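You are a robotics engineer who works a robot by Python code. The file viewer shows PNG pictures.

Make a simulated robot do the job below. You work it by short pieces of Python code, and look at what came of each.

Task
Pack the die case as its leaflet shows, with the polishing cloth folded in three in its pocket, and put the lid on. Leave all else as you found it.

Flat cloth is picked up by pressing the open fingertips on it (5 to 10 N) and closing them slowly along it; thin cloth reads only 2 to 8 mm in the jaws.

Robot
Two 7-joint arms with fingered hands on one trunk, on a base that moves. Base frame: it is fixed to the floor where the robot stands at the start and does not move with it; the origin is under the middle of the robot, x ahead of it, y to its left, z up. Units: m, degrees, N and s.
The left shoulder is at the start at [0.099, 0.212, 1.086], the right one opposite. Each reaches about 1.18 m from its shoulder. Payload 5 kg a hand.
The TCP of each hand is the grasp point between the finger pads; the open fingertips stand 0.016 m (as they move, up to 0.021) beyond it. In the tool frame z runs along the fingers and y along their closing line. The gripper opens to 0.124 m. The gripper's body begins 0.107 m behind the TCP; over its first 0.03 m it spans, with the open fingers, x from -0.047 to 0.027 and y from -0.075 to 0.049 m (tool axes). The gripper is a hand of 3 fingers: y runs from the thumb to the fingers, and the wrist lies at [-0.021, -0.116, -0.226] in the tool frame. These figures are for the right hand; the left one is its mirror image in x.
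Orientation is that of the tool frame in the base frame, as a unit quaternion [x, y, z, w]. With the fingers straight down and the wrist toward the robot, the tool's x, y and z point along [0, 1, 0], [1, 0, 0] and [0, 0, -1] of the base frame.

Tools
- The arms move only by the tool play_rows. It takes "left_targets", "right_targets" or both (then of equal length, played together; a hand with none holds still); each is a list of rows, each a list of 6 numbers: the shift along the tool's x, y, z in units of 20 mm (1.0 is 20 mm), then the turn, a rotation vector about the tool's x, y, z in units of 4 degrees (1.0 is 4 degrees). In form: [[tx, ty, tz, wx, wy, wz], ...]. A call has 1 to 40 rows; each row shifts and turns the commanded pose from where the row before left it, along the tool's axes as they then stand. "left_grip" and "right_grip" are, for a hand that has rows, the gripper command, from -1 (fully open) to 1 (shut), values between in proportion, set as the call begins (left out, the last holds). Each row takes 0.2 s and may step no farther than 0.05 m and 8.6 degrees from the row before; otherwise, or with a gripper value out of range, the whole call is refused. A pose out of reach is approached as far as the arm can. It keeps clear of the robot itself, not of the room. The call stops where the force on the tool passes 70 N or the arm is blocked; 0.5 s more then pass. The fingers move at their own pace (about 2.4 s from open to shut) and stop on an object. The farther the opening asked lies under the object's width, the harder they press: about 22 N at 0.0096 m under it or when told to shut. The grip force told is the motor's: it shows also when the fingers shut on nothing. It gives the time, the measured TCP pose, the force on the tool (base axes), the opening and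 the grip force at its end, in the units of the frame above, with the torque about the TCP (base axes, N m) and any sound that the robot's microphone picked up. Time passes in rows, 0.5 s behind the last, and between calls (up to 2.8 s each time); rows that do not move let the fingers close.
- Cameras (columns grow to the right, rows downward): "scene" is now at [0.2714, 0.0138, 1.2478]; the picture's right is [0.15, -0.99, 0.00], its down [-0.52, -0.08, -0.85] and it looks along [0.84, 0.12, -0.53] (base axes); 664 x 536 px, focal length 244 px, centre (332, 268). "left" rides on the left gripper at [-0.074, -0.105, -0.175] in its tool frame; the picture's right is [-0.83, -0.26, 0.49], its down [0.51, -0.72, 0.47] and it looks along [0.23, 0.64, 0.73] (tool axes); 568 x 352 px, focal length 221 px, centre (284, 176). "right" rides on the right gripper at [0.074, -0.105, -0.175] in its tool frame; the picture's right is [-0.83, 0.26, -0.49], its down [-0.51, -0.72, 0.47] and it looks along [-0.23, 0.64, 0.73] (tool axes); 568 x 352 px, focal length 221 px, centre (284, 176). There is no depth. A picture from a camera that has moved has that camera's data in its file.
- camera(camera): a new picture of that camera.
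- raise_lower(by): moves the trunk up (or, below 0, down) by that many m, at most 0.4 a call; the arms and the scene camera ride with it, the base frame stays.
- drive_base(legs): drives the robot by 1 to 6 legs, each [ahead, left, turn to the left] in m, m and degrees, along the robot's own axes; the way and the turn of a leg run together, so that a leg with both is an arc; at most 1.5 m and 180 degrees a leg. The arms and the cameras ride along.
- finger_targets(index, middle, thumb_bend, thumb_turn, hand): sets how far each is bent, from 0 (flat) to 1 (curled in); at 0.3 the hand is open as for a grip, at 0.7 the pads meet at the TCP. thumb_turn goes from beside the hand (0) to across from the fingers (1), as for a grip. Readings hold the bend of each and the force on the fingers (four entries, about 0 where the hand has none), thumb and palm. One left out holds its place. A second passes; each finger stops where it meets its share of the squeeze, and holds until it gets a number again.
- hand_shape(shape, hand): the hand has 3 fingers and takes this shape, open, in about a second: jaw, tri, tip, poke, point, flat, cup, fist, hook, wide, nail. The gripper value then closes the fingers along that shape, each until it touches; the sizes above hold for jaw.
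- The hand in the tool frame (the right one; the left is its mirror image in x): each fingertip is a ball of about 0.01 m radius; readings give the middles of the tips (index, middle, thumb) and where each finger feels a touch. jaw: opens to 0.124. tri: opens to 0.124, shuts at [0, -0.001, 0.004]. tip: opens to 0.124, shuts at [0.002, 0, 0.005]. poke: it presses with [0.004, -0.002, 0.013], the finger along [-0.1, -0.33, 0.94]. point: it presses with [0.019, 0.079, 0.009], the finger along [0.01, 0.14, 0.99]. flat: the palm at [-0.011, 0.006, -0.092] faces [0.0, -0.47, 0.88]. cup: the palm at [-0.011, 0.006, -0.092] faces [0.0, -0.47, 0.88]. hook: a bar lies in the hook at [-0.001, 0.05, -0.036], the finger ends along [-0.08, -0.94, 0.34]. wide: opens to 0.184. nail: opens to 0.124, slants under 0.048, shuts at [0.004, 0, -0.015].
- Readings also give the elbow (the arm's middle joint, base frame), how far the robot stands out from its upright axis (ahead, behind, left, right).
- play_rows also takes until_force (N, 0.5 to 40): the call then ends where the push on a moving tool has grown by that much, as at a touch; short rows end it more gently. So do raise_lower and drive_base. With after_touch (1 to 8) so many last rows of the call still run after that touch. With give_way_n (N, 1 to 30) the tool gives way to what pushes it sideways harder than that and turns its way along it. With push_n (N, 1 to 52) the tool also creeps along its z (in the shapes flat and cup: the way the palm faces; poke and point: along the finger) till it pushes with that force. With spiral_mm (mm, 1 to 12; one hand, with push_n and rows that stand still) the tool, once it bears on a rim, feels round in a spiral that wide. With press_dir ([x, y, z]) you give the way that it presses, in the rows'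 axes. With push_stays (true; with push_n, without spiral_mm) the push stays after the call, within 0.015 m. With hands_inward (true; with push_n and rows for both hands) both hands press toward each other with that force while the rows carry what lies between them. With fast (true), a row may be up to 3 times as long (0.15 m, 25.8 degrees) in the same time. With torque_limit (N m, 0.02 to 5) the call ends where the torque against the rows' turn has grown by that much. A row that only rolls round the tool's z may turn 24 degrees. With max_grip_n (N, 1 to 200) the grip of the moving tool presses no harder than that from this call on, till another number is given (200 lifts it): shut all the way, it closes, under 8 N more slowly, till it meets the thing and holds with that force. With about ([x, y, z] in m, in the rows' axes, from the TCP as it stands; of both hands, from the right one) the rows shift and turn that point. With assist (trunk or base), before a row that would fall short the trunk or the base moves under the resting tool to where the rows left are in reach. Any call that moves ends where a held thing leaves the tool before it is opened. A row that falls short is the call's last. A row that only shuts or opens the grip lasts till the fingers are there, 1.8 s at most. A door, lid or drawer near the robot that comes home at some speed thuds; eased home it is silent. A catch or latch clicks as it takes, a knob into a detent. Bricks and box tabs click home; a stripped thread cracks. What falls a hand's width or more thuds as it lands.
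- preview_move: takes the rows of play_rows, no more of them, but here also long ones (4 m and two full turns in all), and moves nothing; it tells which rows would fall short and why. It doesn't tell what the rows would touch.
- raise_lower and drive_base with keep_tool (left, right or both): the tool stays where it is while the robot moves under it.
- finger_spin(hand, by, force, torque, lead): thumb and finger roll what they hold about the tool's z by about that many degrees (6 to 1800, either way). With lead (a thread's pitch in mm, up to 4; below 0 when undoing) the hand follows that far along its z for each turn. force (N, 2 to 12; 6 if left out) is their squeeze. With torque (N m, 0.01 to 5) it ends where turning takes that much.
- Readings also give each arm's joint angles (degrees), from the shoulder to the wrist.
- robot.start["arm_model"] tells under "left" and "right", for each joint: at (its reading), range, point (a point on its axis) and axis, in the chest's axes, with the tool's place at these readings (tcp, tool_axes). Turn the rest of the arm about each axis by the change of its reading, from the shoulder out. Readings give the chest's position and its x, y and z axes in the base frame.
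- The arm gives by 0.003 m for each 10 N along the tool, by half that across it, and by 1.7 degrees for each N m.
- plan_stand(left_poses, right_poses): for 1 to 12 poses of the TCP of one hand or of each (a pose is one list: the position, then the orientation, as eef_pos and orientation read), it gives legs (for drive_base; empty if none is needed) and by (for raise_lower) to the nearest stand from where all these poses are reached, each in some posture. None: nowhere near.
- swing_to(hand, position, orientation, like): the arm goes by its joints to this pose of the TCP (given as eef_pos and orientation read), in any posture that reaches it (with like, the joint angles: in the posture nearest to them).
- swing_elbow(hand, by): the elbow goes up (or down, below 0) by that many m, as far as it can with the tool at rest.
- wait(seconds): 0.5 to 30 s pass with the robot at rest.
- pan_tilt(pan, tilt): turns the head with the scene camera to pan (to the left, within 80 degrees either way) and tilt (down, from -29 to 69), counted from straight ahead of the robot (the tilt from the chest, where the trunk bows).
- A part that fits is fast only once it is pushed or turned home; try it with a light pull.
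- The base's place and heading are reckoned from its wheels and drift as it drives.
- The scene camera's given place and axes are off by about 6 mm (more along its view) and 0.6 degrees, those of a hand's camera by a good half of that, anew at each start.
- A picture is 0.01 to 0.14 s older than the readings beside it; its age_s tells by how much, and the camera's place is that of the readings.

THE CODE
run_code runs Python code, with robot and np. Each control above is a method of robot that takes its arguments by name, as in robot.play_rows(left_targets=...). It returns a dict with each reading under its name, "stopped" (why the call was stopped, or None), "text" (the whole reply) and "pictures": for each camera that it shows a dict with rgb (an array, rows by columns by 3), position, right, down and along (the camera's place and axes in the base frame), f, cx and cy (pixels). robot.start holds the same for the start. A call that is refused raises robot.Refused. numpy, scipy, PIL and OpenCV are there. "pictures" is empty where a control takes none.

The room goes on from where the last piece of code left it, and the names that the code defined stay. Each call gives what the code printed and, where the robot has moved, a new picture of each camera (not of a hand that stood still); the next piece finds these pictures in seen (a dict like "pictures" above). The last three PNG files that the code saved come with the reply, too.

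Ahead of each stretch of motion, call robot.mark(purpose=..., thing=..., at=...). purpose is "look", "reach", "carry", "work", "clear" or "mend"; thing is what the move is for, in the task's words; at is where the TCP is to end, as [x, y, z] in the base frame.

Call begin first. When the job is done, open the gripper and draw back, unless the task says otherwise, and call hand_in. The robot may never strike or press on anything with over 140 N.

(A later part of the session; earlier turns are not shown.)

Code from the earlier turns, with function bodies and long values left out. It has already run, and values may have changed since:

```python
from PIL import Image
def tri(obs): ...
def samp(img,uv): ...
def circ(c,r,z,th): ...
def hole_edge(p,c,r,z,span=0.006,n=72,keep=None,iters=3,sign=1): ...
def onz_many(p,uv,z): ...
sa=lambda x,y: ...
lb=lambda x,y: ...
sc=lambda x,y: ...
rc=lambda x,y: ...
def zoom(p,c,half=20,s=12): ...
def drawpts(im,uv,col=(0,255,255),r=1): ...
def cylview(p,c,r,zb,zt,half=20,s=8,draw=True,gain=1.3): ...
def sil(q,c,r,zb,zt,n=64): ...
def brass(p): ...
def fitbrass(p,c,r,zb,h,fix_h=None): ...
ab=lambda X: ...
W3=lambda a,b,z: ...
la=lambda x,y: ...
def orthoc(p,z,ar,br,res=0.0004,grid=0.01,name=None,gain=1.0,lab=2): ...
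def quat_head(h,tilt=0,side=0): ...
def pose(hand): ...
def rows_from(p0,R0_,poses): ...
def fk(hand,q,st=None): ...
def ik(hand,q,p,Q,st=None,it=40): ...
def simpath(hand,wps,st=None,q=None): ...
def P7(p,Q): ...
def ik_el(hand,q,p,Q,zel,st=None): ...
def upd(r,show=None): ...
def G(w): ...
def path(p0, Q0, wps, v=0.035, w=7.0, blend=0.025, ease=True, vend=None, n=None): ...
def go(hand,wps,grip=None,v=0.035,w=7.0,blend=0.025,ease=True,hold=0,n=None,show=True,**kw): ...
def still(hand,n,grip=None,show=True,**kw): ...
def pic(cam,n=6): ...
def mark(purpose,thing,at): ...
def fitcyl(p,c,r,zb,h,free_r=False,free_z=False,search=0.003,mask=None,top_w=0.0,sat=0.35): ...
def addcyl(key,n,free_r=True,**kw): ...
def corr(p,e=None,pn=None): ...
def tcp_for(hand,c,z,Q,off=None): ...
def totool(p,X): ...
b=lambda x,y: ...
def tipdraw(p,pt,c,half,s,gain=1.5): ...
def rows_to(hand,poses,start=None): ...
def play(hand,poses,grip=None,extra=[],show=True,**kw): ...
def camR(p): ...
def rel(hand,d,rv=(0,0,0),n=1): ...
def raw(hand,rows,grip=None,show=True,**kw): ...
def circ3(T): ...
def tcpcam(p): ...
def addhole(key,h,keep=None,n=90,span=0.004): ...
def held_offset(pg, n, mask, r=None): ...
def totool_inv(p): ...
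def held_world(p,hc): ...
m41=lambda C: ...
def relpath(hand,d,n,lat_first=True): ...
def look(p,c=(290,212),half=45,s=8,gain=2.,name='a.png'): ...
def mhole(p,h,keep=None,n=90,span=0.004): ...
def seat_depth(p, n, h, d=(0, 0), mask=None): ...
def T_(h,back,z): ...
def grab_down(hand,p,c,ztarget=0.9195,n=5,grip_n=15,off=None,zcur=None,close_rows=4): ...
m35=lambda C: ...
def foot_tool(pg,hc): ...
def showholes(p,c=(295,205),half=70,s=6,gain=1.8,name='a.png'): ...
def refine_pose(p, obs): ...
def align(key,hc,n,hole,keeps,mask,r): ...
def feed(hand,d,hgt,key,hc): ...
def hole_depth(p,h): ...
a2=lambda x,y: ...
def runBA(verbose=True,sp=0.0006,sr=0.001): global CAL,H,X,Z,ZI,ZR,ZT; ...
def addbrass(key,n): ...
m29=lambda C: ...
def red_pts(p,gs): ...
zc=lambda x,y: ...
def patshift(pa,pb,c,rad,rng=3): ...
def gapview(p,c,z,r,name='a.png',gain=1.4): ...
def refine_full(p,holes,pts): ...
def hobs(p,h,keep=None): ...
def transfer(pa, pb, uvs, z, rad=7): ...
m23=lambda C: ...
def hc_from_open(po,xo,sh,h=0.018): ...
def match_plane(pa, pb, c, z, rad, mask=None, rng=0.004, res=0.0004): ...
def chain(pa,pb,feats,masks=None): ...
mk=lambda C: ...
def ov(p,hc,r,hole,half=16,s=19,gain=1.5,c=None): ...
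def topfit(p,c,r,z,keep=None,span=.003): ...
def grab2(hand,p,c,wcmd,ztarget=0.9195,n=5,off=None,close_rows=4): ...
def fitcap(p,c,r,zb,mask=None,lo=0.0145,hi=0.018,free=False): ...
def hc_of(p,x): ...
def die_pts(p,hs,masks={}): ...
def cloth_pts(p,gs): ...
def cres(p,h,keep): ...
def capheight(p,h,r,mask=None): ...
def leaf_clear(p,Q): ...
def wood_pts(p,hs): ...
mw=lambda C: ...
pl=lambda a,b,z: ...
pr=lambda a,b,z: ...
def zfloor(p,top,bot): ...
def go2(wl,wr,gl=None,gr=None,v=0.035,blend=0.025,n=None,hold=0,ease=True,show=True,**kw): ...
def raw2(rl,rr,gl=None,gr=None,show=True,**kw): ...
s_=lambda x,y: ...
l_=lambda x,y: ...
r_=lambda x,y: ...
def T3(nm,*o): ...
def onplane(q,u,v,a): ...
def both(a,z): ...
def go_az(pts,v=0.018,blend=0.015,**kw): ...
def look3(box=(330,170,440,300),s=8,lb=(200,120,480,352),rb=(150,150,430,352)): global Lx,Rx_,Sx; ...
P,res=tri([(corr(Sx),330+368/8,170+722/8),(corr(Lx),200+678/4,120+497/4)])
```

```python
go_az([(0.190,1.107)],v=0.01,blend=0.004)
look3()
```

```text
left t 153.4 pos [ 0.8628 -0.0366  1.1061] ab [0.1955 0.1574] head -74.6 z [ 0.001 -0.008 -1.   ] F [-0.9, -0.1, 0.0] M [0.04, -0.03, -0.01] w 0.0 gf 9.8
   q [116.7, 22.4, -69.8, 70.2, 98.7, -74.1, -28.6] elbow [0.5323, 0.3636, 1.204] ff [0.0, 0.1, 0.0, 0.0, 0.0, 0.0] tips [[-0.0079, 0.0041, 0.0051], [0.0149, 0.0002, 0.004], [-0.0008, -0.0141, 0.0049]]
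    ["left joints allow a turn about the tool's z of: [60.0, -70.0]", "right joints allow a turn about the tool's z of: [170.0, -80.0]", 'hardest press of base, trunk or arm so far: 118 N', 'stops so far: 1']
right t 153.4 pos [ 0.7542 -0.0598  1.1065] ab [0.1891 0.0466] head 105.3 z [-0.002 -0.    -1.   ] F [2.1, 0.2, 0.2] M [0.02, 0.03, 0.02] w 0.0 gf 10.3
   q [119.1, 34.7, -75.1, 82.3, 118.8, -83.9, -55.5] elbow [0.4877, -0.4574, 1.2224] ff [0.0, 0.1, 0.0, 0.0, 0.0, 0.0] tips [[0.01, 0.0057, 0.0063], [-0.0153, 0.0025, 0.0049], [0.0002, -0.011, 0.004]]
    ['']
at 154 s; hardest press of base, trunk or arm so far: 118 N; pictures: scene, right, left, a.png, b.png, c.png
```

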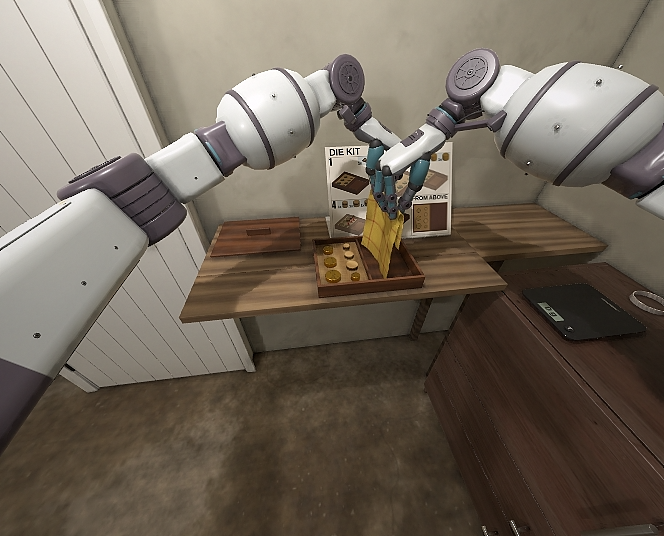

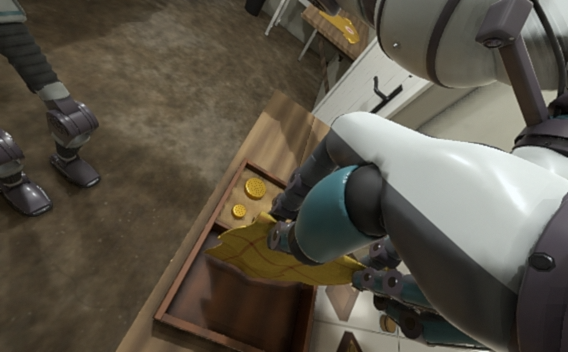

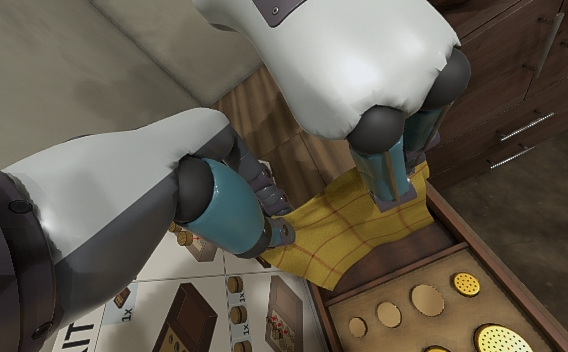

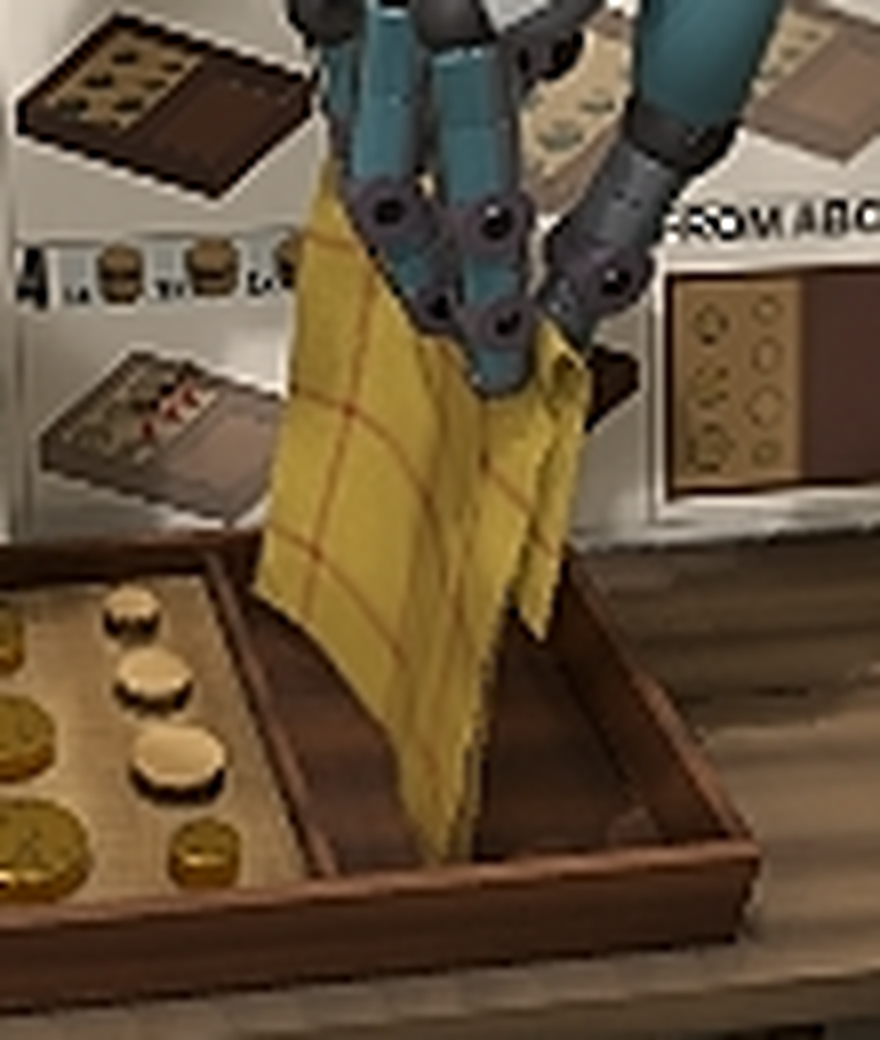

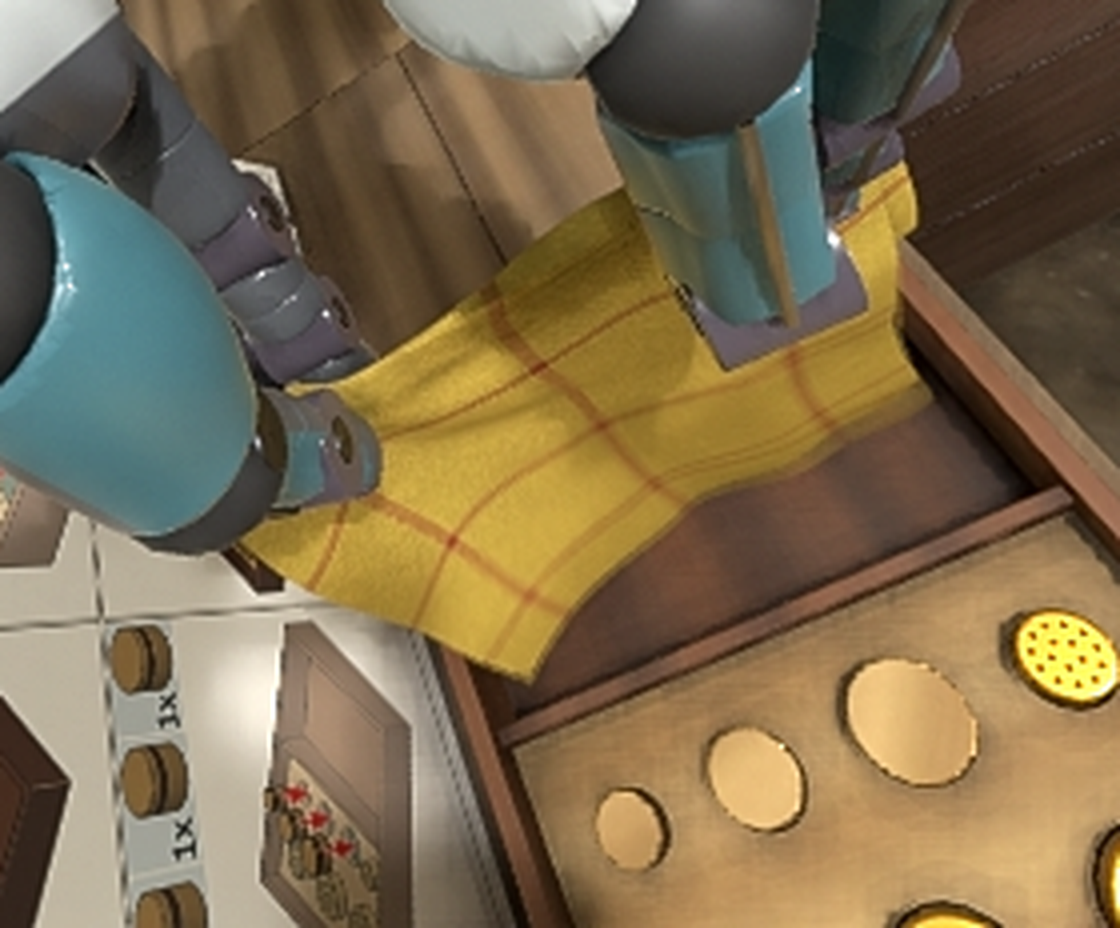

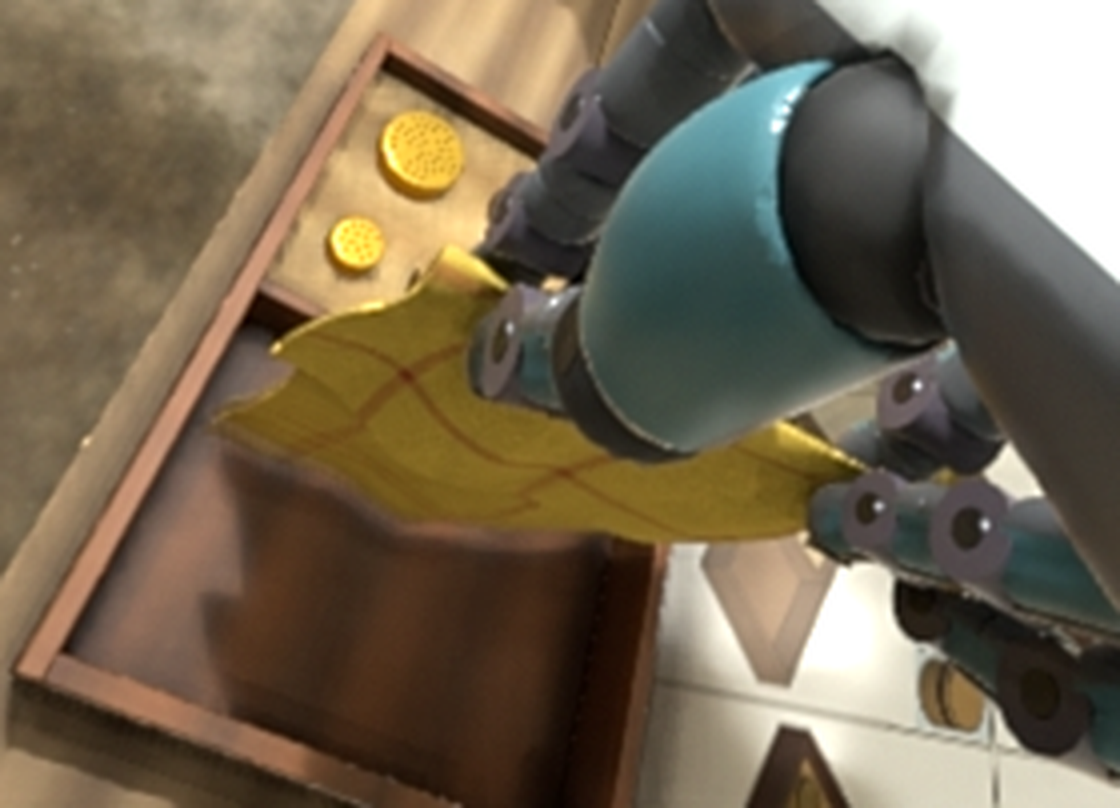

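```python
go_az([(0.171,1.104),(0.170,1.099)],v=0.01,blend=0.004)
look3()
```

```text
left t 155.9 pos [ 0.857  -0.0149  1.0984] ab [0.1731 0.1576] head -74.7 z [ 0.002  0.    -1.   ] F [-0.7, -0.2, 0.1] M [0.06, 0.02, -0.02] w 0.0 gf 10.0
   q [116.6, 24.9, -70.6, 72.5, 99.4, -73.8, -28.7] elbow [0.5237, 0.3832, 1.2014] ff [0.0, 0.1, 0.1, 0.1, 0.0, 0.1] tips [[-0.0079, 0.0041, 0.0051], [0.0149, 0.0002, 0.004], [-0.0008, -0.0141, 0.0049]]
    ["left joints allow a turn about the tool's z of: [70.0, -80.0]", "right joints allow a turn about the tool's z of: [170.0, -80.0]", 'hardest press of base, trunk or arm so far: 118 N', 'stops so far: 1']
right t 155.9 pos [ 0.7518 -0.0406  1.0998] ab [0.1699 0.0494] head 105.3 z [-0.002 -0.    -1.   ] F [0.2, 0.1, 0.0] M [0.04, 0.02, -0.02] w 0.0 gf 10.3
   q [119.2, 33.5, -76.0, 83.0, 118.5, -82.3, -54.3] elbow [0.4941, -0.4499, 1.2197] ff [0.0, 0.1, 0.0, 0.0, 0.1, 0.0] tips [[0.01, 0.0057, 0.0063], [-0.0153, 0.0025, 0.0049], [0.0002, -0.011, 0.004]]
    ['']
at 157 s; hardest press of base, trunk or arm so far: 118 N; pictures: scene, right, left, a.png, b.png, c.png
```

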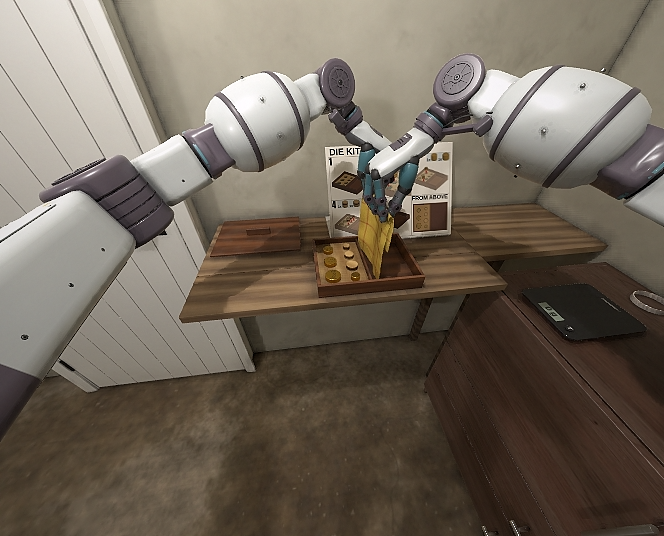

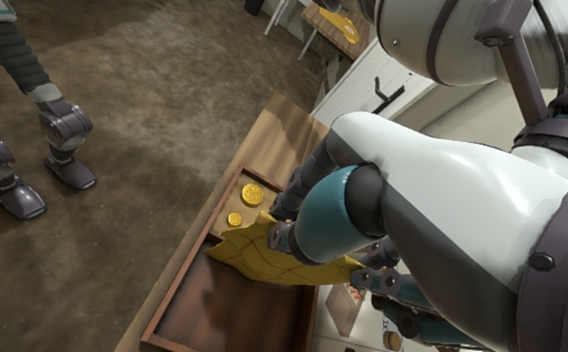

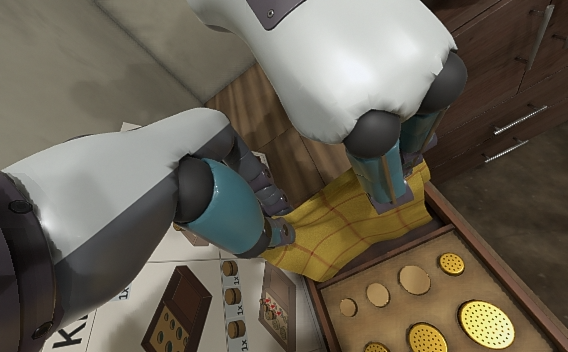

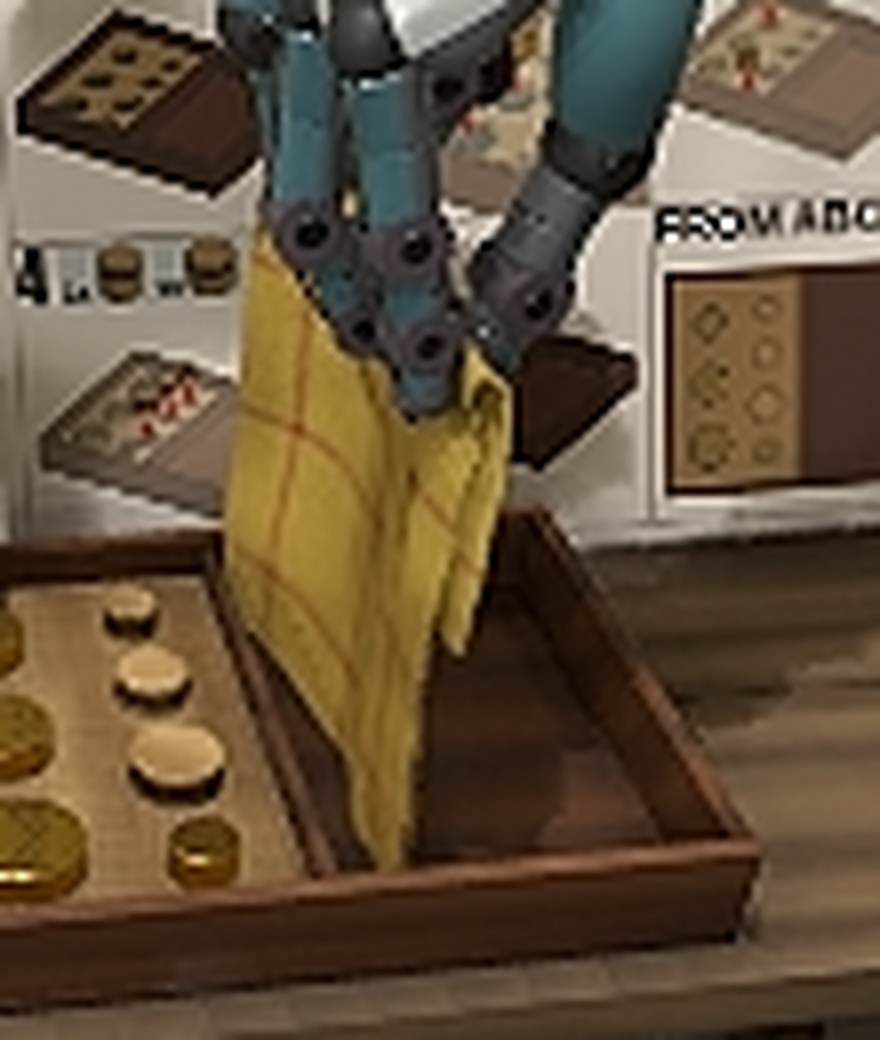

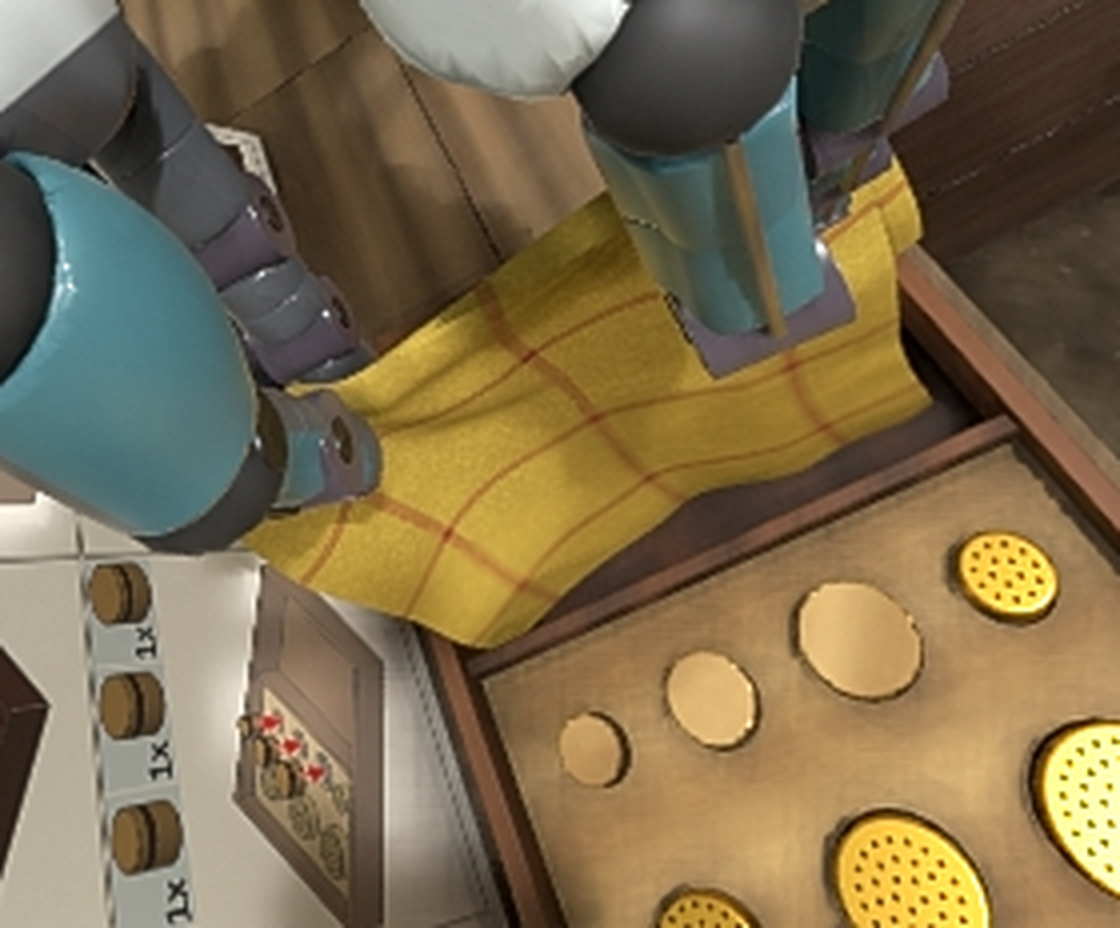

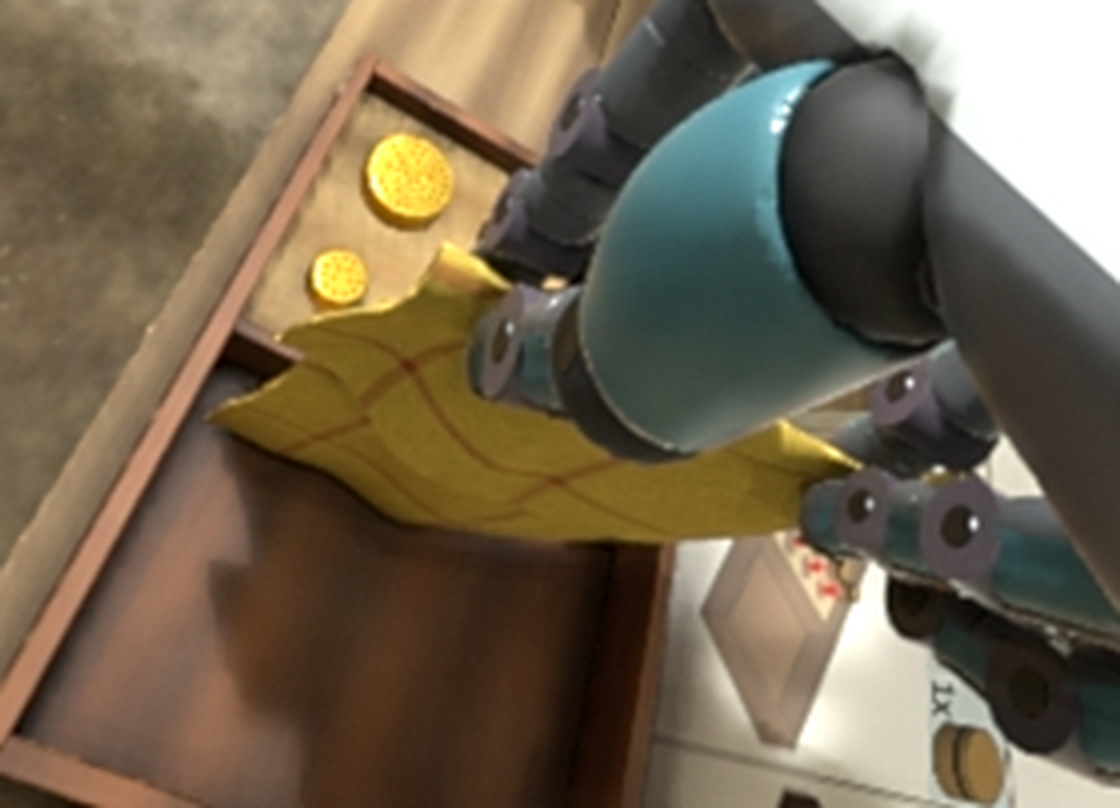

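```python
mark('work','polishing cloth',W3(0.252,0.157,1.022))
go_az([(0.183,1.089),(0.248,1.024)],v=0.013,blend=0.008)
look3(box=(340,190,450,300),lb=(200,120,480,352),rb=(130,130,410,352))
```

```text
left t 159.6 pos [ 0.8772 -0.0917  1.0245] ab [0.2525 0.1567] head -74.3 z [-0.     0.002 -1.   ] F [0.3, -0.9, -0.2] M [0.06, 0.03, 0.0] w 0.0 gf 10.1
   q [113.3, 17.0, -73.3, 65.8, 95.8, -68.3, -29.1] elbow [0.5446, 0.3173, 1.1721] ff [0.0, 0.1, 0.1, 0.1, 0.0, 0.0] tips [[-0.0079, 0.0041, 0.0051], [0.0149, 0.0002, 0.004], [-0.0008, -0.0141, 0.0049]]
    ["left joints allow a turn about the tool's z of: [50.0, -70.0]", "right joints allow a turn about the tool's z of: [170.0, -80.0]", 'hardest press of base, trunk or arm so far: 118 N', 'stops so far: 1']
right t 159.6 pos [ 0.7714 -0.1137  1.0236] ab [0.2456 0.0488] head 105.7 z [ 0.01   0.001 -1.   ] F [0.1, 0.6, -0.3] M [0.0, 0.0, 0.01] w 0.0 gf 10.2
   q [113.6, 38.6, -76.3, 81.4, 116.9, -82.2, -63.7] elbow [0.4714, -0.4824, 1.1795] ff [0.1, 0.0, 0.1, 0.0, 0.0, 0.0] tips [[0.01, 0.0057, 0.0063], [-0.0153, 0.0025, 0.0049], [0.0002, -0.011, 0.004]]
    ['']
at 160 s; hardest press of base, trunk or arm so far: 118 N; pictures: scene, right, left, a.png, b.png, c.png
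```

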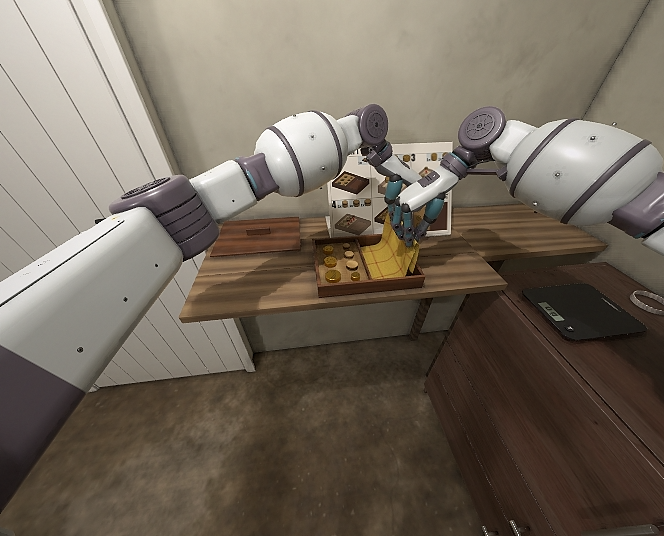

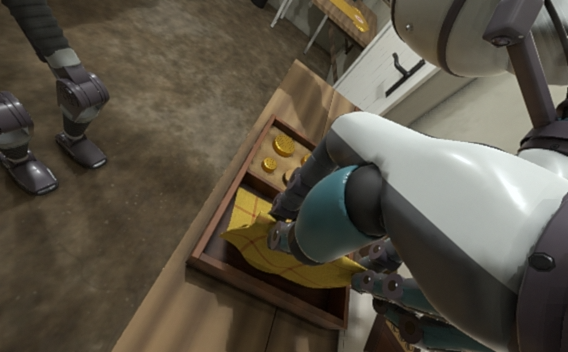

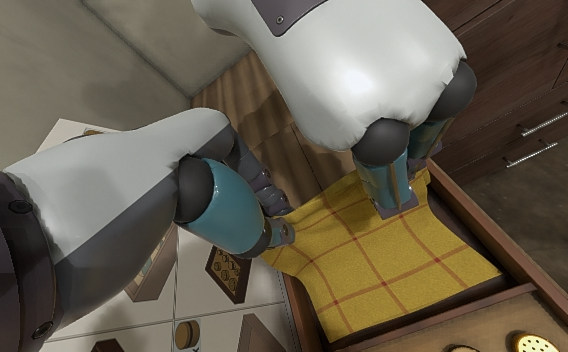

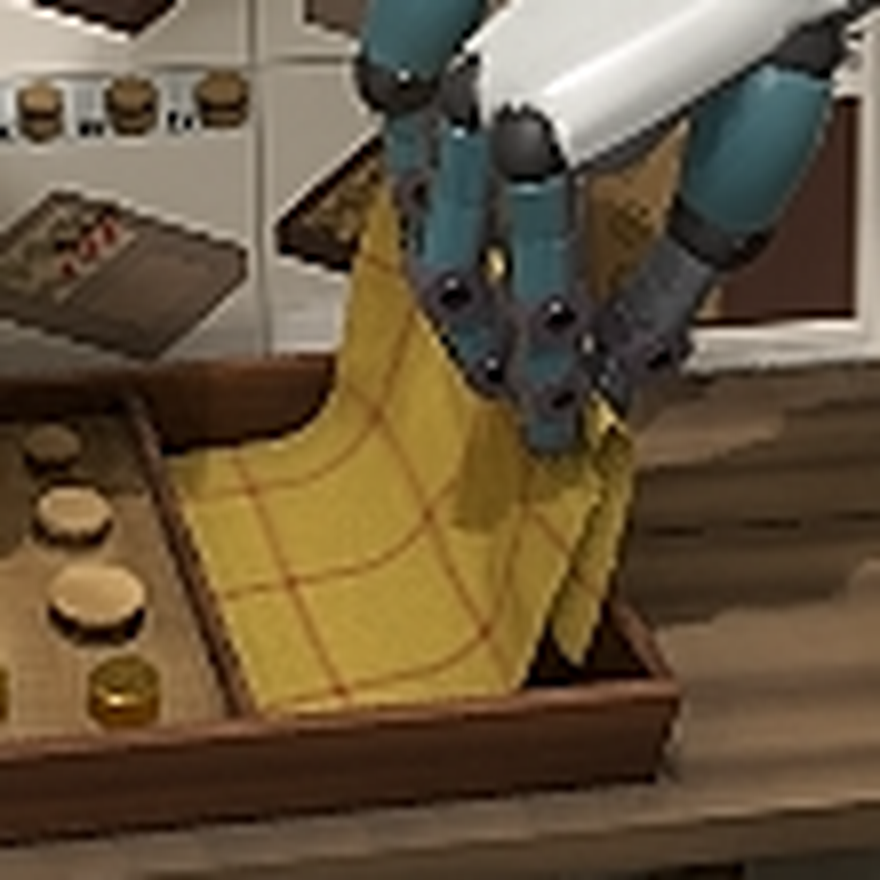

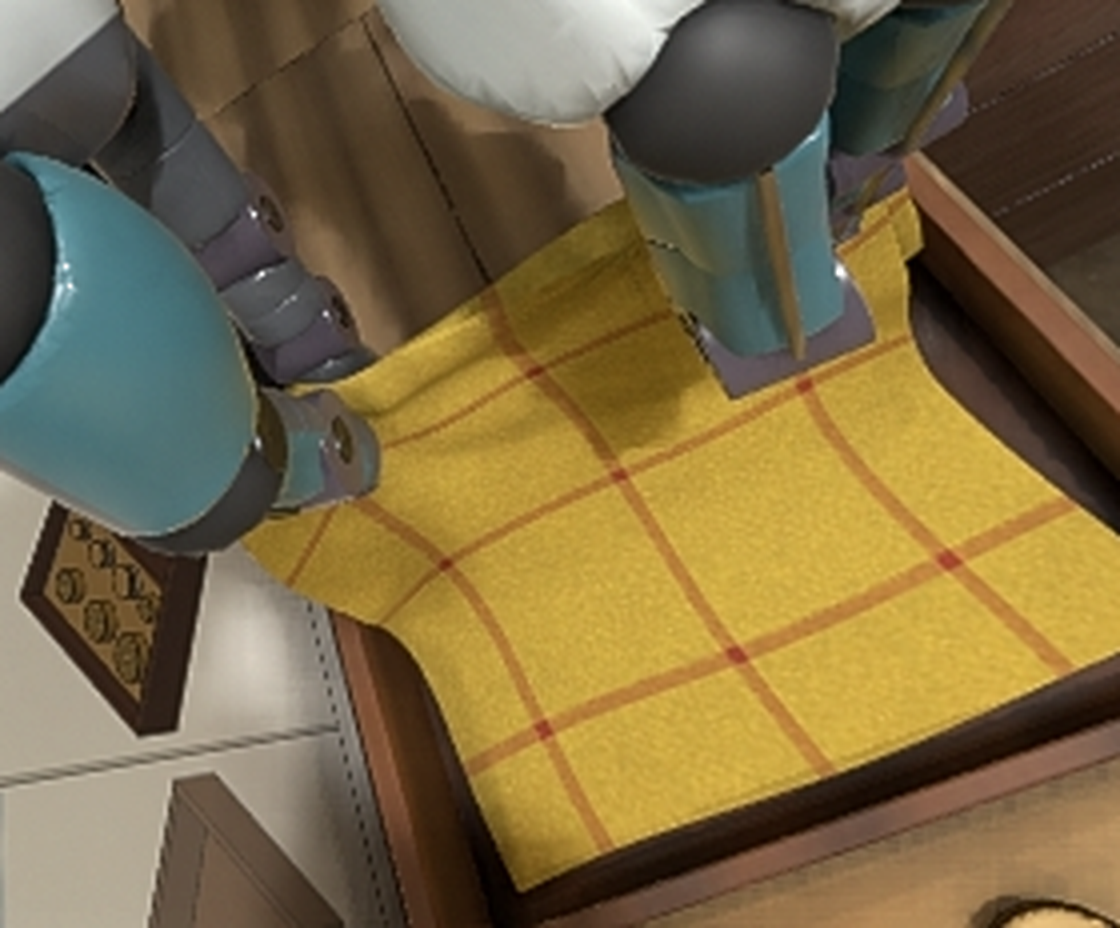

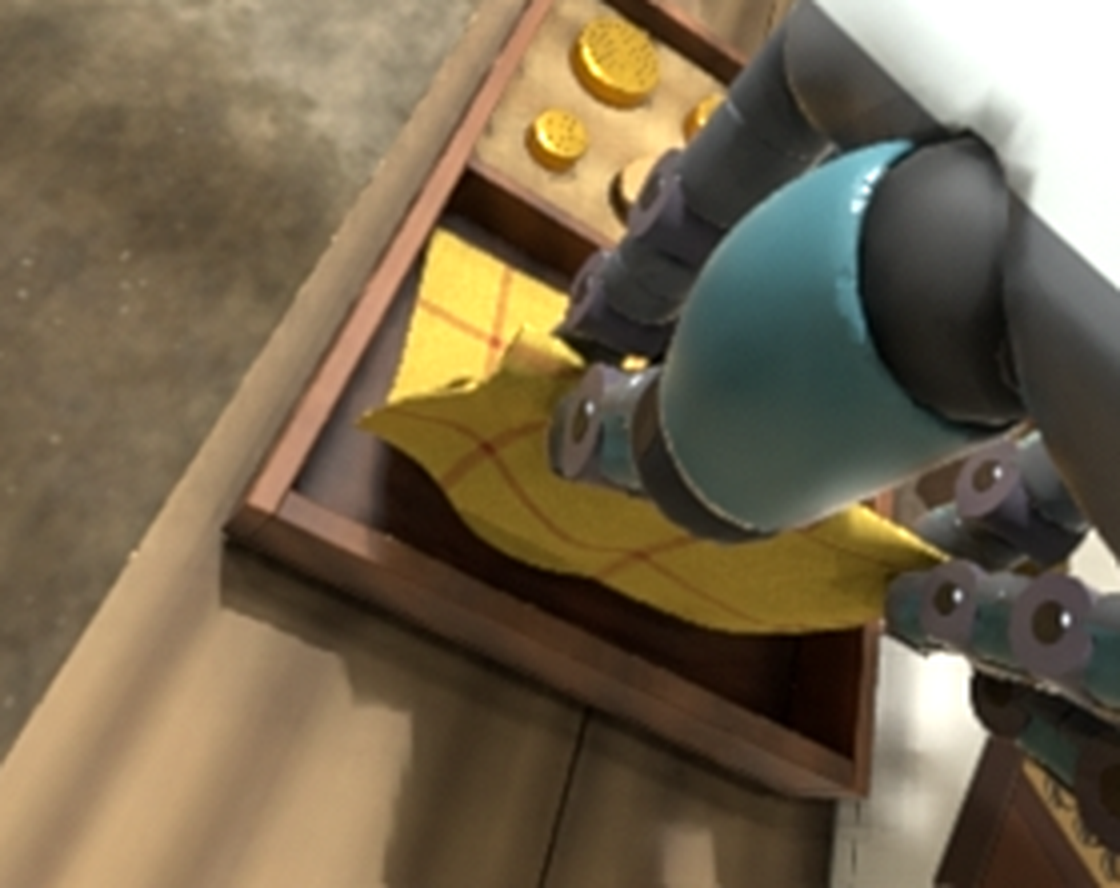

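```python
i1=orthoc(Lx,0.912,(0.12,0.30),(-0.02,0.23),res=0.0003,gain=1.5);i2=orthoc(Rx_,0.912,(0.12,0.30),(-0.02,0.23),res=0.0003,gain=1.5)
Image.fromarray(np.hstack([i1,i2])).save('a.png')
for nm,s,l in [('g90 far',(376,420),(446,565)),('g90 mid',(431,515),(620,474)),('g90 near',(485,634),(805,385)),('g30 far',(252,490),(544,729)),('g30 mid',(292,581),(738,656)),('g30 near',(342,690),(948,561))]:
    P,res=tri([(corr(Sx),340+s[0]/8,190+s[1]/8),(corr(Lx),200+l[0]/4,120+l[1]/4)]);print(nm,ab(P),P[2],res)
P,res=tri([(corr(Sx),340+578/8,190+665/8),(corr(Rx_),130+358/4,130+424/4)]);print('short near corner',ab(P),P[2],res)
```

```text
g90 far [0.2334 0.1708] 0.9346 [0.0001 0.0001]
g90 mid [0.2361 0.1108] 0.9325 [0.0001 0.0001]
g90 near [0.2384 0.0527] 0.9236 [0.0005 0.0005]
g30 far [0.1866 0.1682] 0.9072 [0.0007 0.0007]
g30 mid [0.185  0.1073] 0.9095 [0. 0.]
g30 near [0.1868 0.0474] 0.9081 [0.0001 0.0001]
short near corner [0.2507 0.0094] 0.9449 [0.0006 0.0006]
at 160 s; hardest press of base, trunk or arm so far: 118 N; pictures: a.png
```

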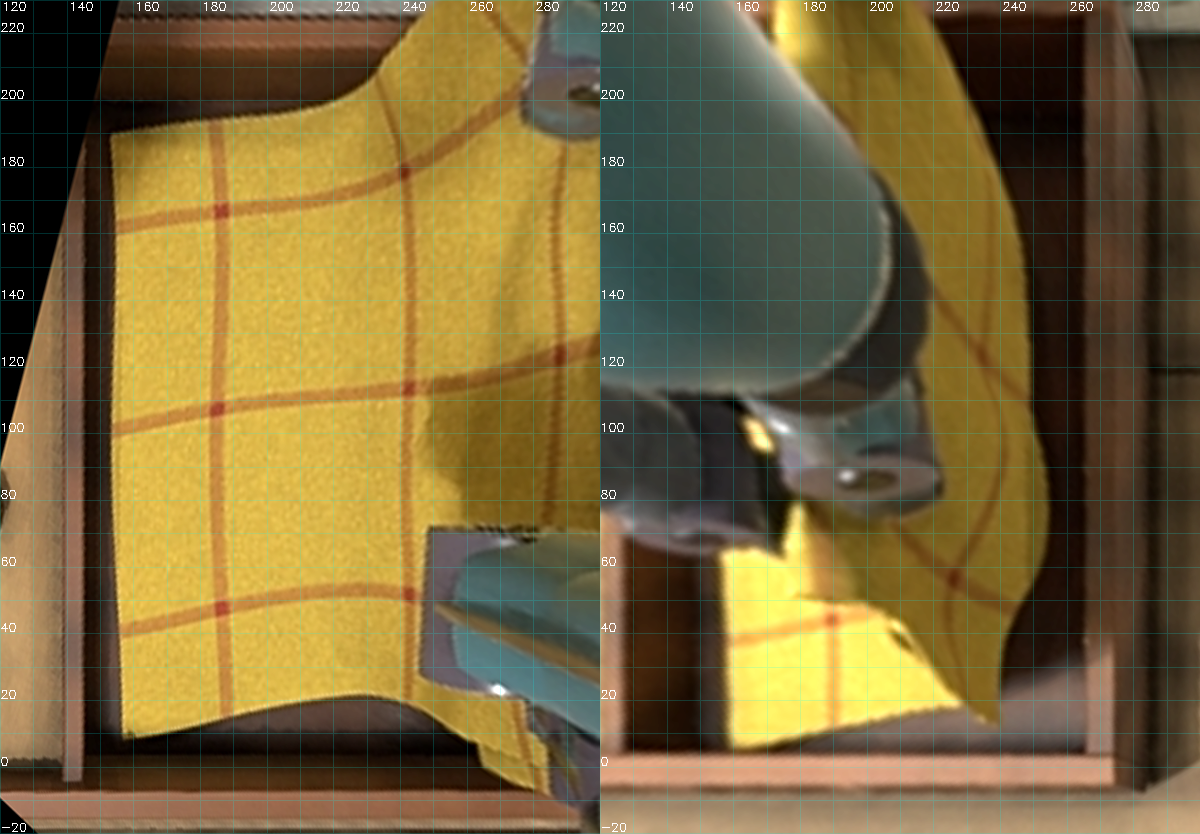

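```python
BL_=0.155;BR_=0.046
mark('work','polishing cloth',W3(0.222,0.155,0.978))
go_az([(0.256,1.010),(0.252,0.999),(0.222,0.980)],v=0.012,blend=0.007)
look3(box=(340,200,450,310),lb=(200,120,480,352),rb=(130,130,410,352))
```

```text
left t 161.8 pos [ 0.8682 -0.0666  0.9811] ab [0.2259 0.1547] head -74.6 z [ 0.002 -0.002 -1.   ] F [-1.0, -1.0, 0.6] M [-0.01, -0.01, -0.02] w 0.0 gf 10.0
   q [110.1, 20.5, -74.1, 69.6, 95.2, -66.0, -30.3] elbow [0.5323, 0.3467, 1.15] ff [0.1, 0.0, 0.0, 0.0, 0.0, 0.0] tips [[-0.0079, 0.0041, 0.0051], [0.0149, 0.0002, 0.004], [-0.0008, -0.0141, 0.0049]]
    ["left joints allow a turn about the tool's z of: [60.0, -80.0]", "right joints allow a turn about the tool's z of: [170.0, -80.0]", 'hardest press of base, trunk or arm so far: 118 N', 'stops so far: 1']
right t 161.8 pos [ 0.7625 -0.09    0.98  ] ab [0.2204 0.0465] head 105.3 z [ 0.    -0.002 -1.   ] F [1.4, 1.2, 0.0] M [-0.02, 0.03, 0.03] w 0.0 gf 10.1
   q [111.3, 37.9, -78.0, 83.4, 115.2, -78.2, -62.4] elbow [0.4719, -0.4776, 1.1618] ff [0.0, 0.0, 0.0, 0.0, 0.0, 0.0] tips [[0.01, 0.0057, 0.0063], [-0.0153, 0.0025, 0.0049], [0.0002, -0.011, 0.004]]
    ['']
at 162 s; hardest press of base, trunk or arm so far: 118 N; pictures: scene, right, left, a.png, b.png, c.png
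```

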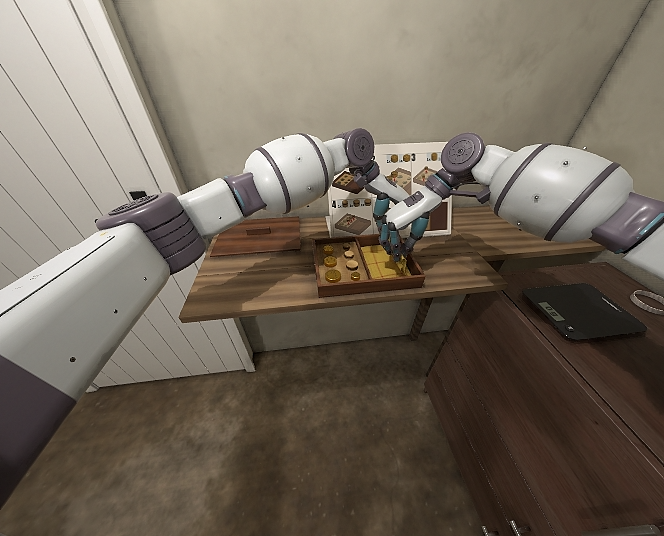

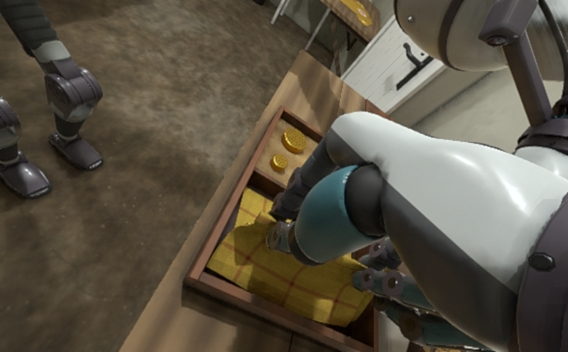

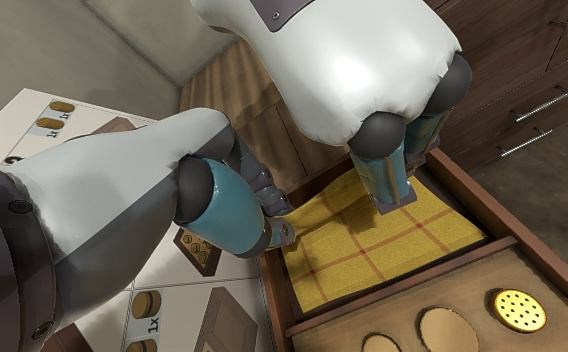

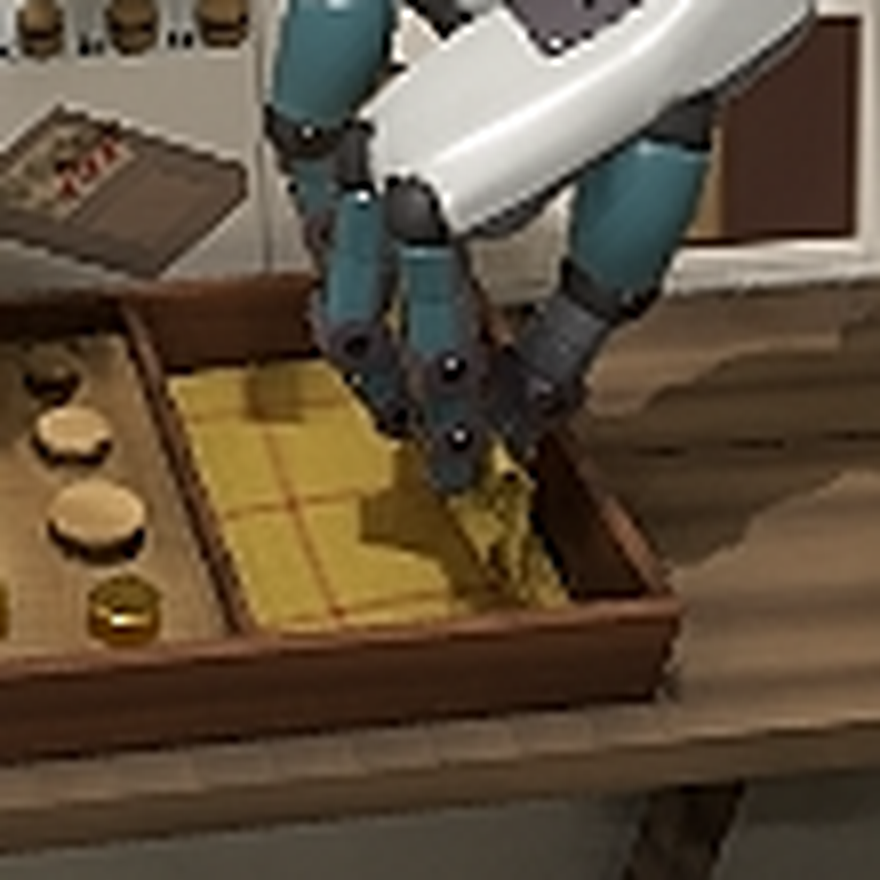

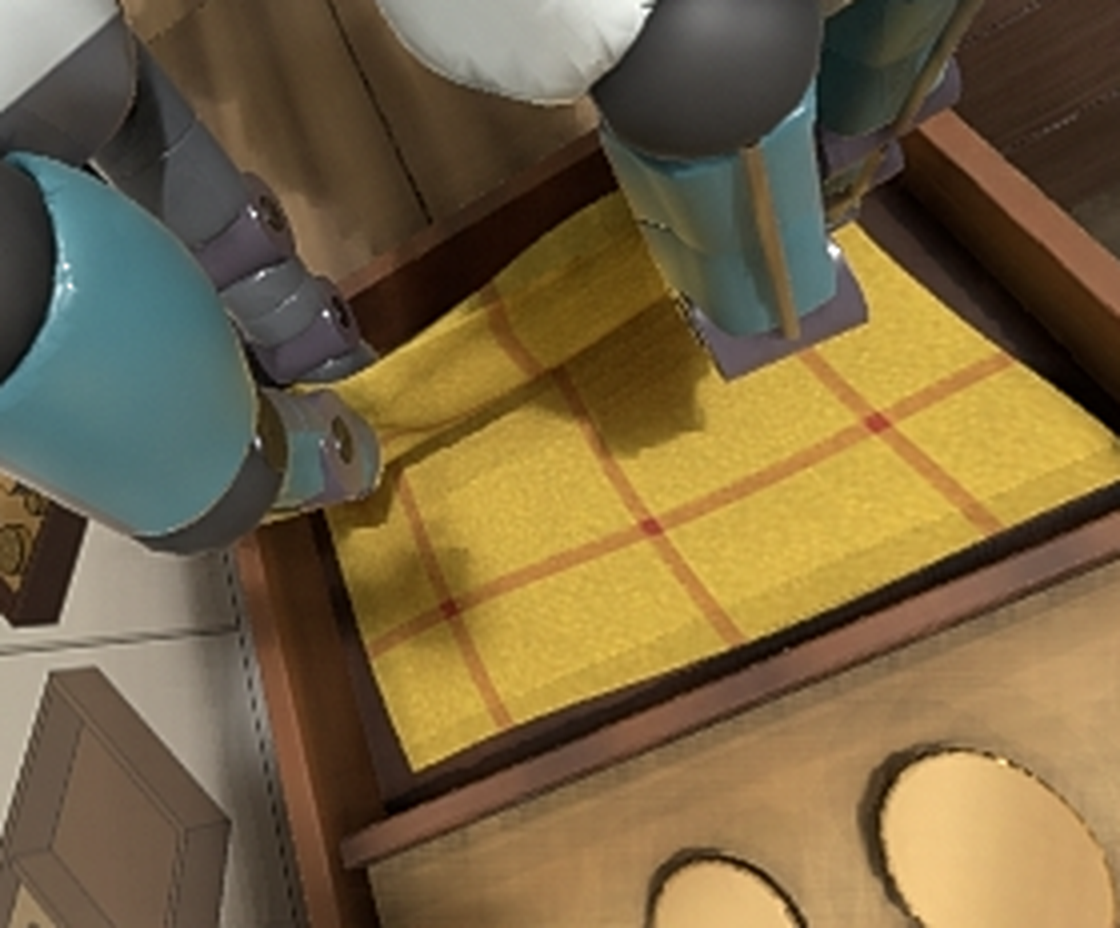

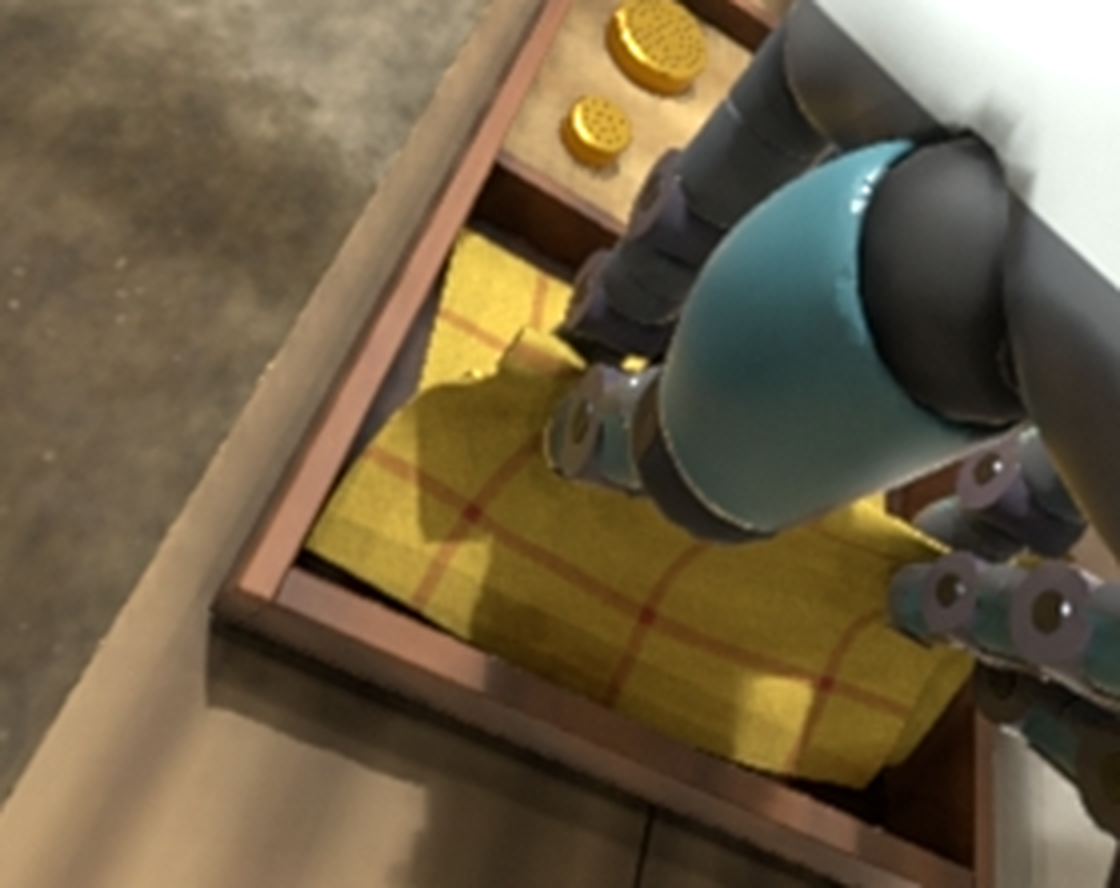

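```python
i1=orthoc(Lx,0.912,(0.12,0.30),(-0.02,0.23),res=0.0003,gain=1.5);i2=orthoc(Rx_,0.922,(0.12,0.30),(-0.02,0.23),res=0.0003,gain=1.7)
Image.fromarray(np.hstack([i1,i2])).save('a.png')
```

```text
at 162 s; hardest press of base, trunk or arm so far: 118 N; pictures: a.png
```

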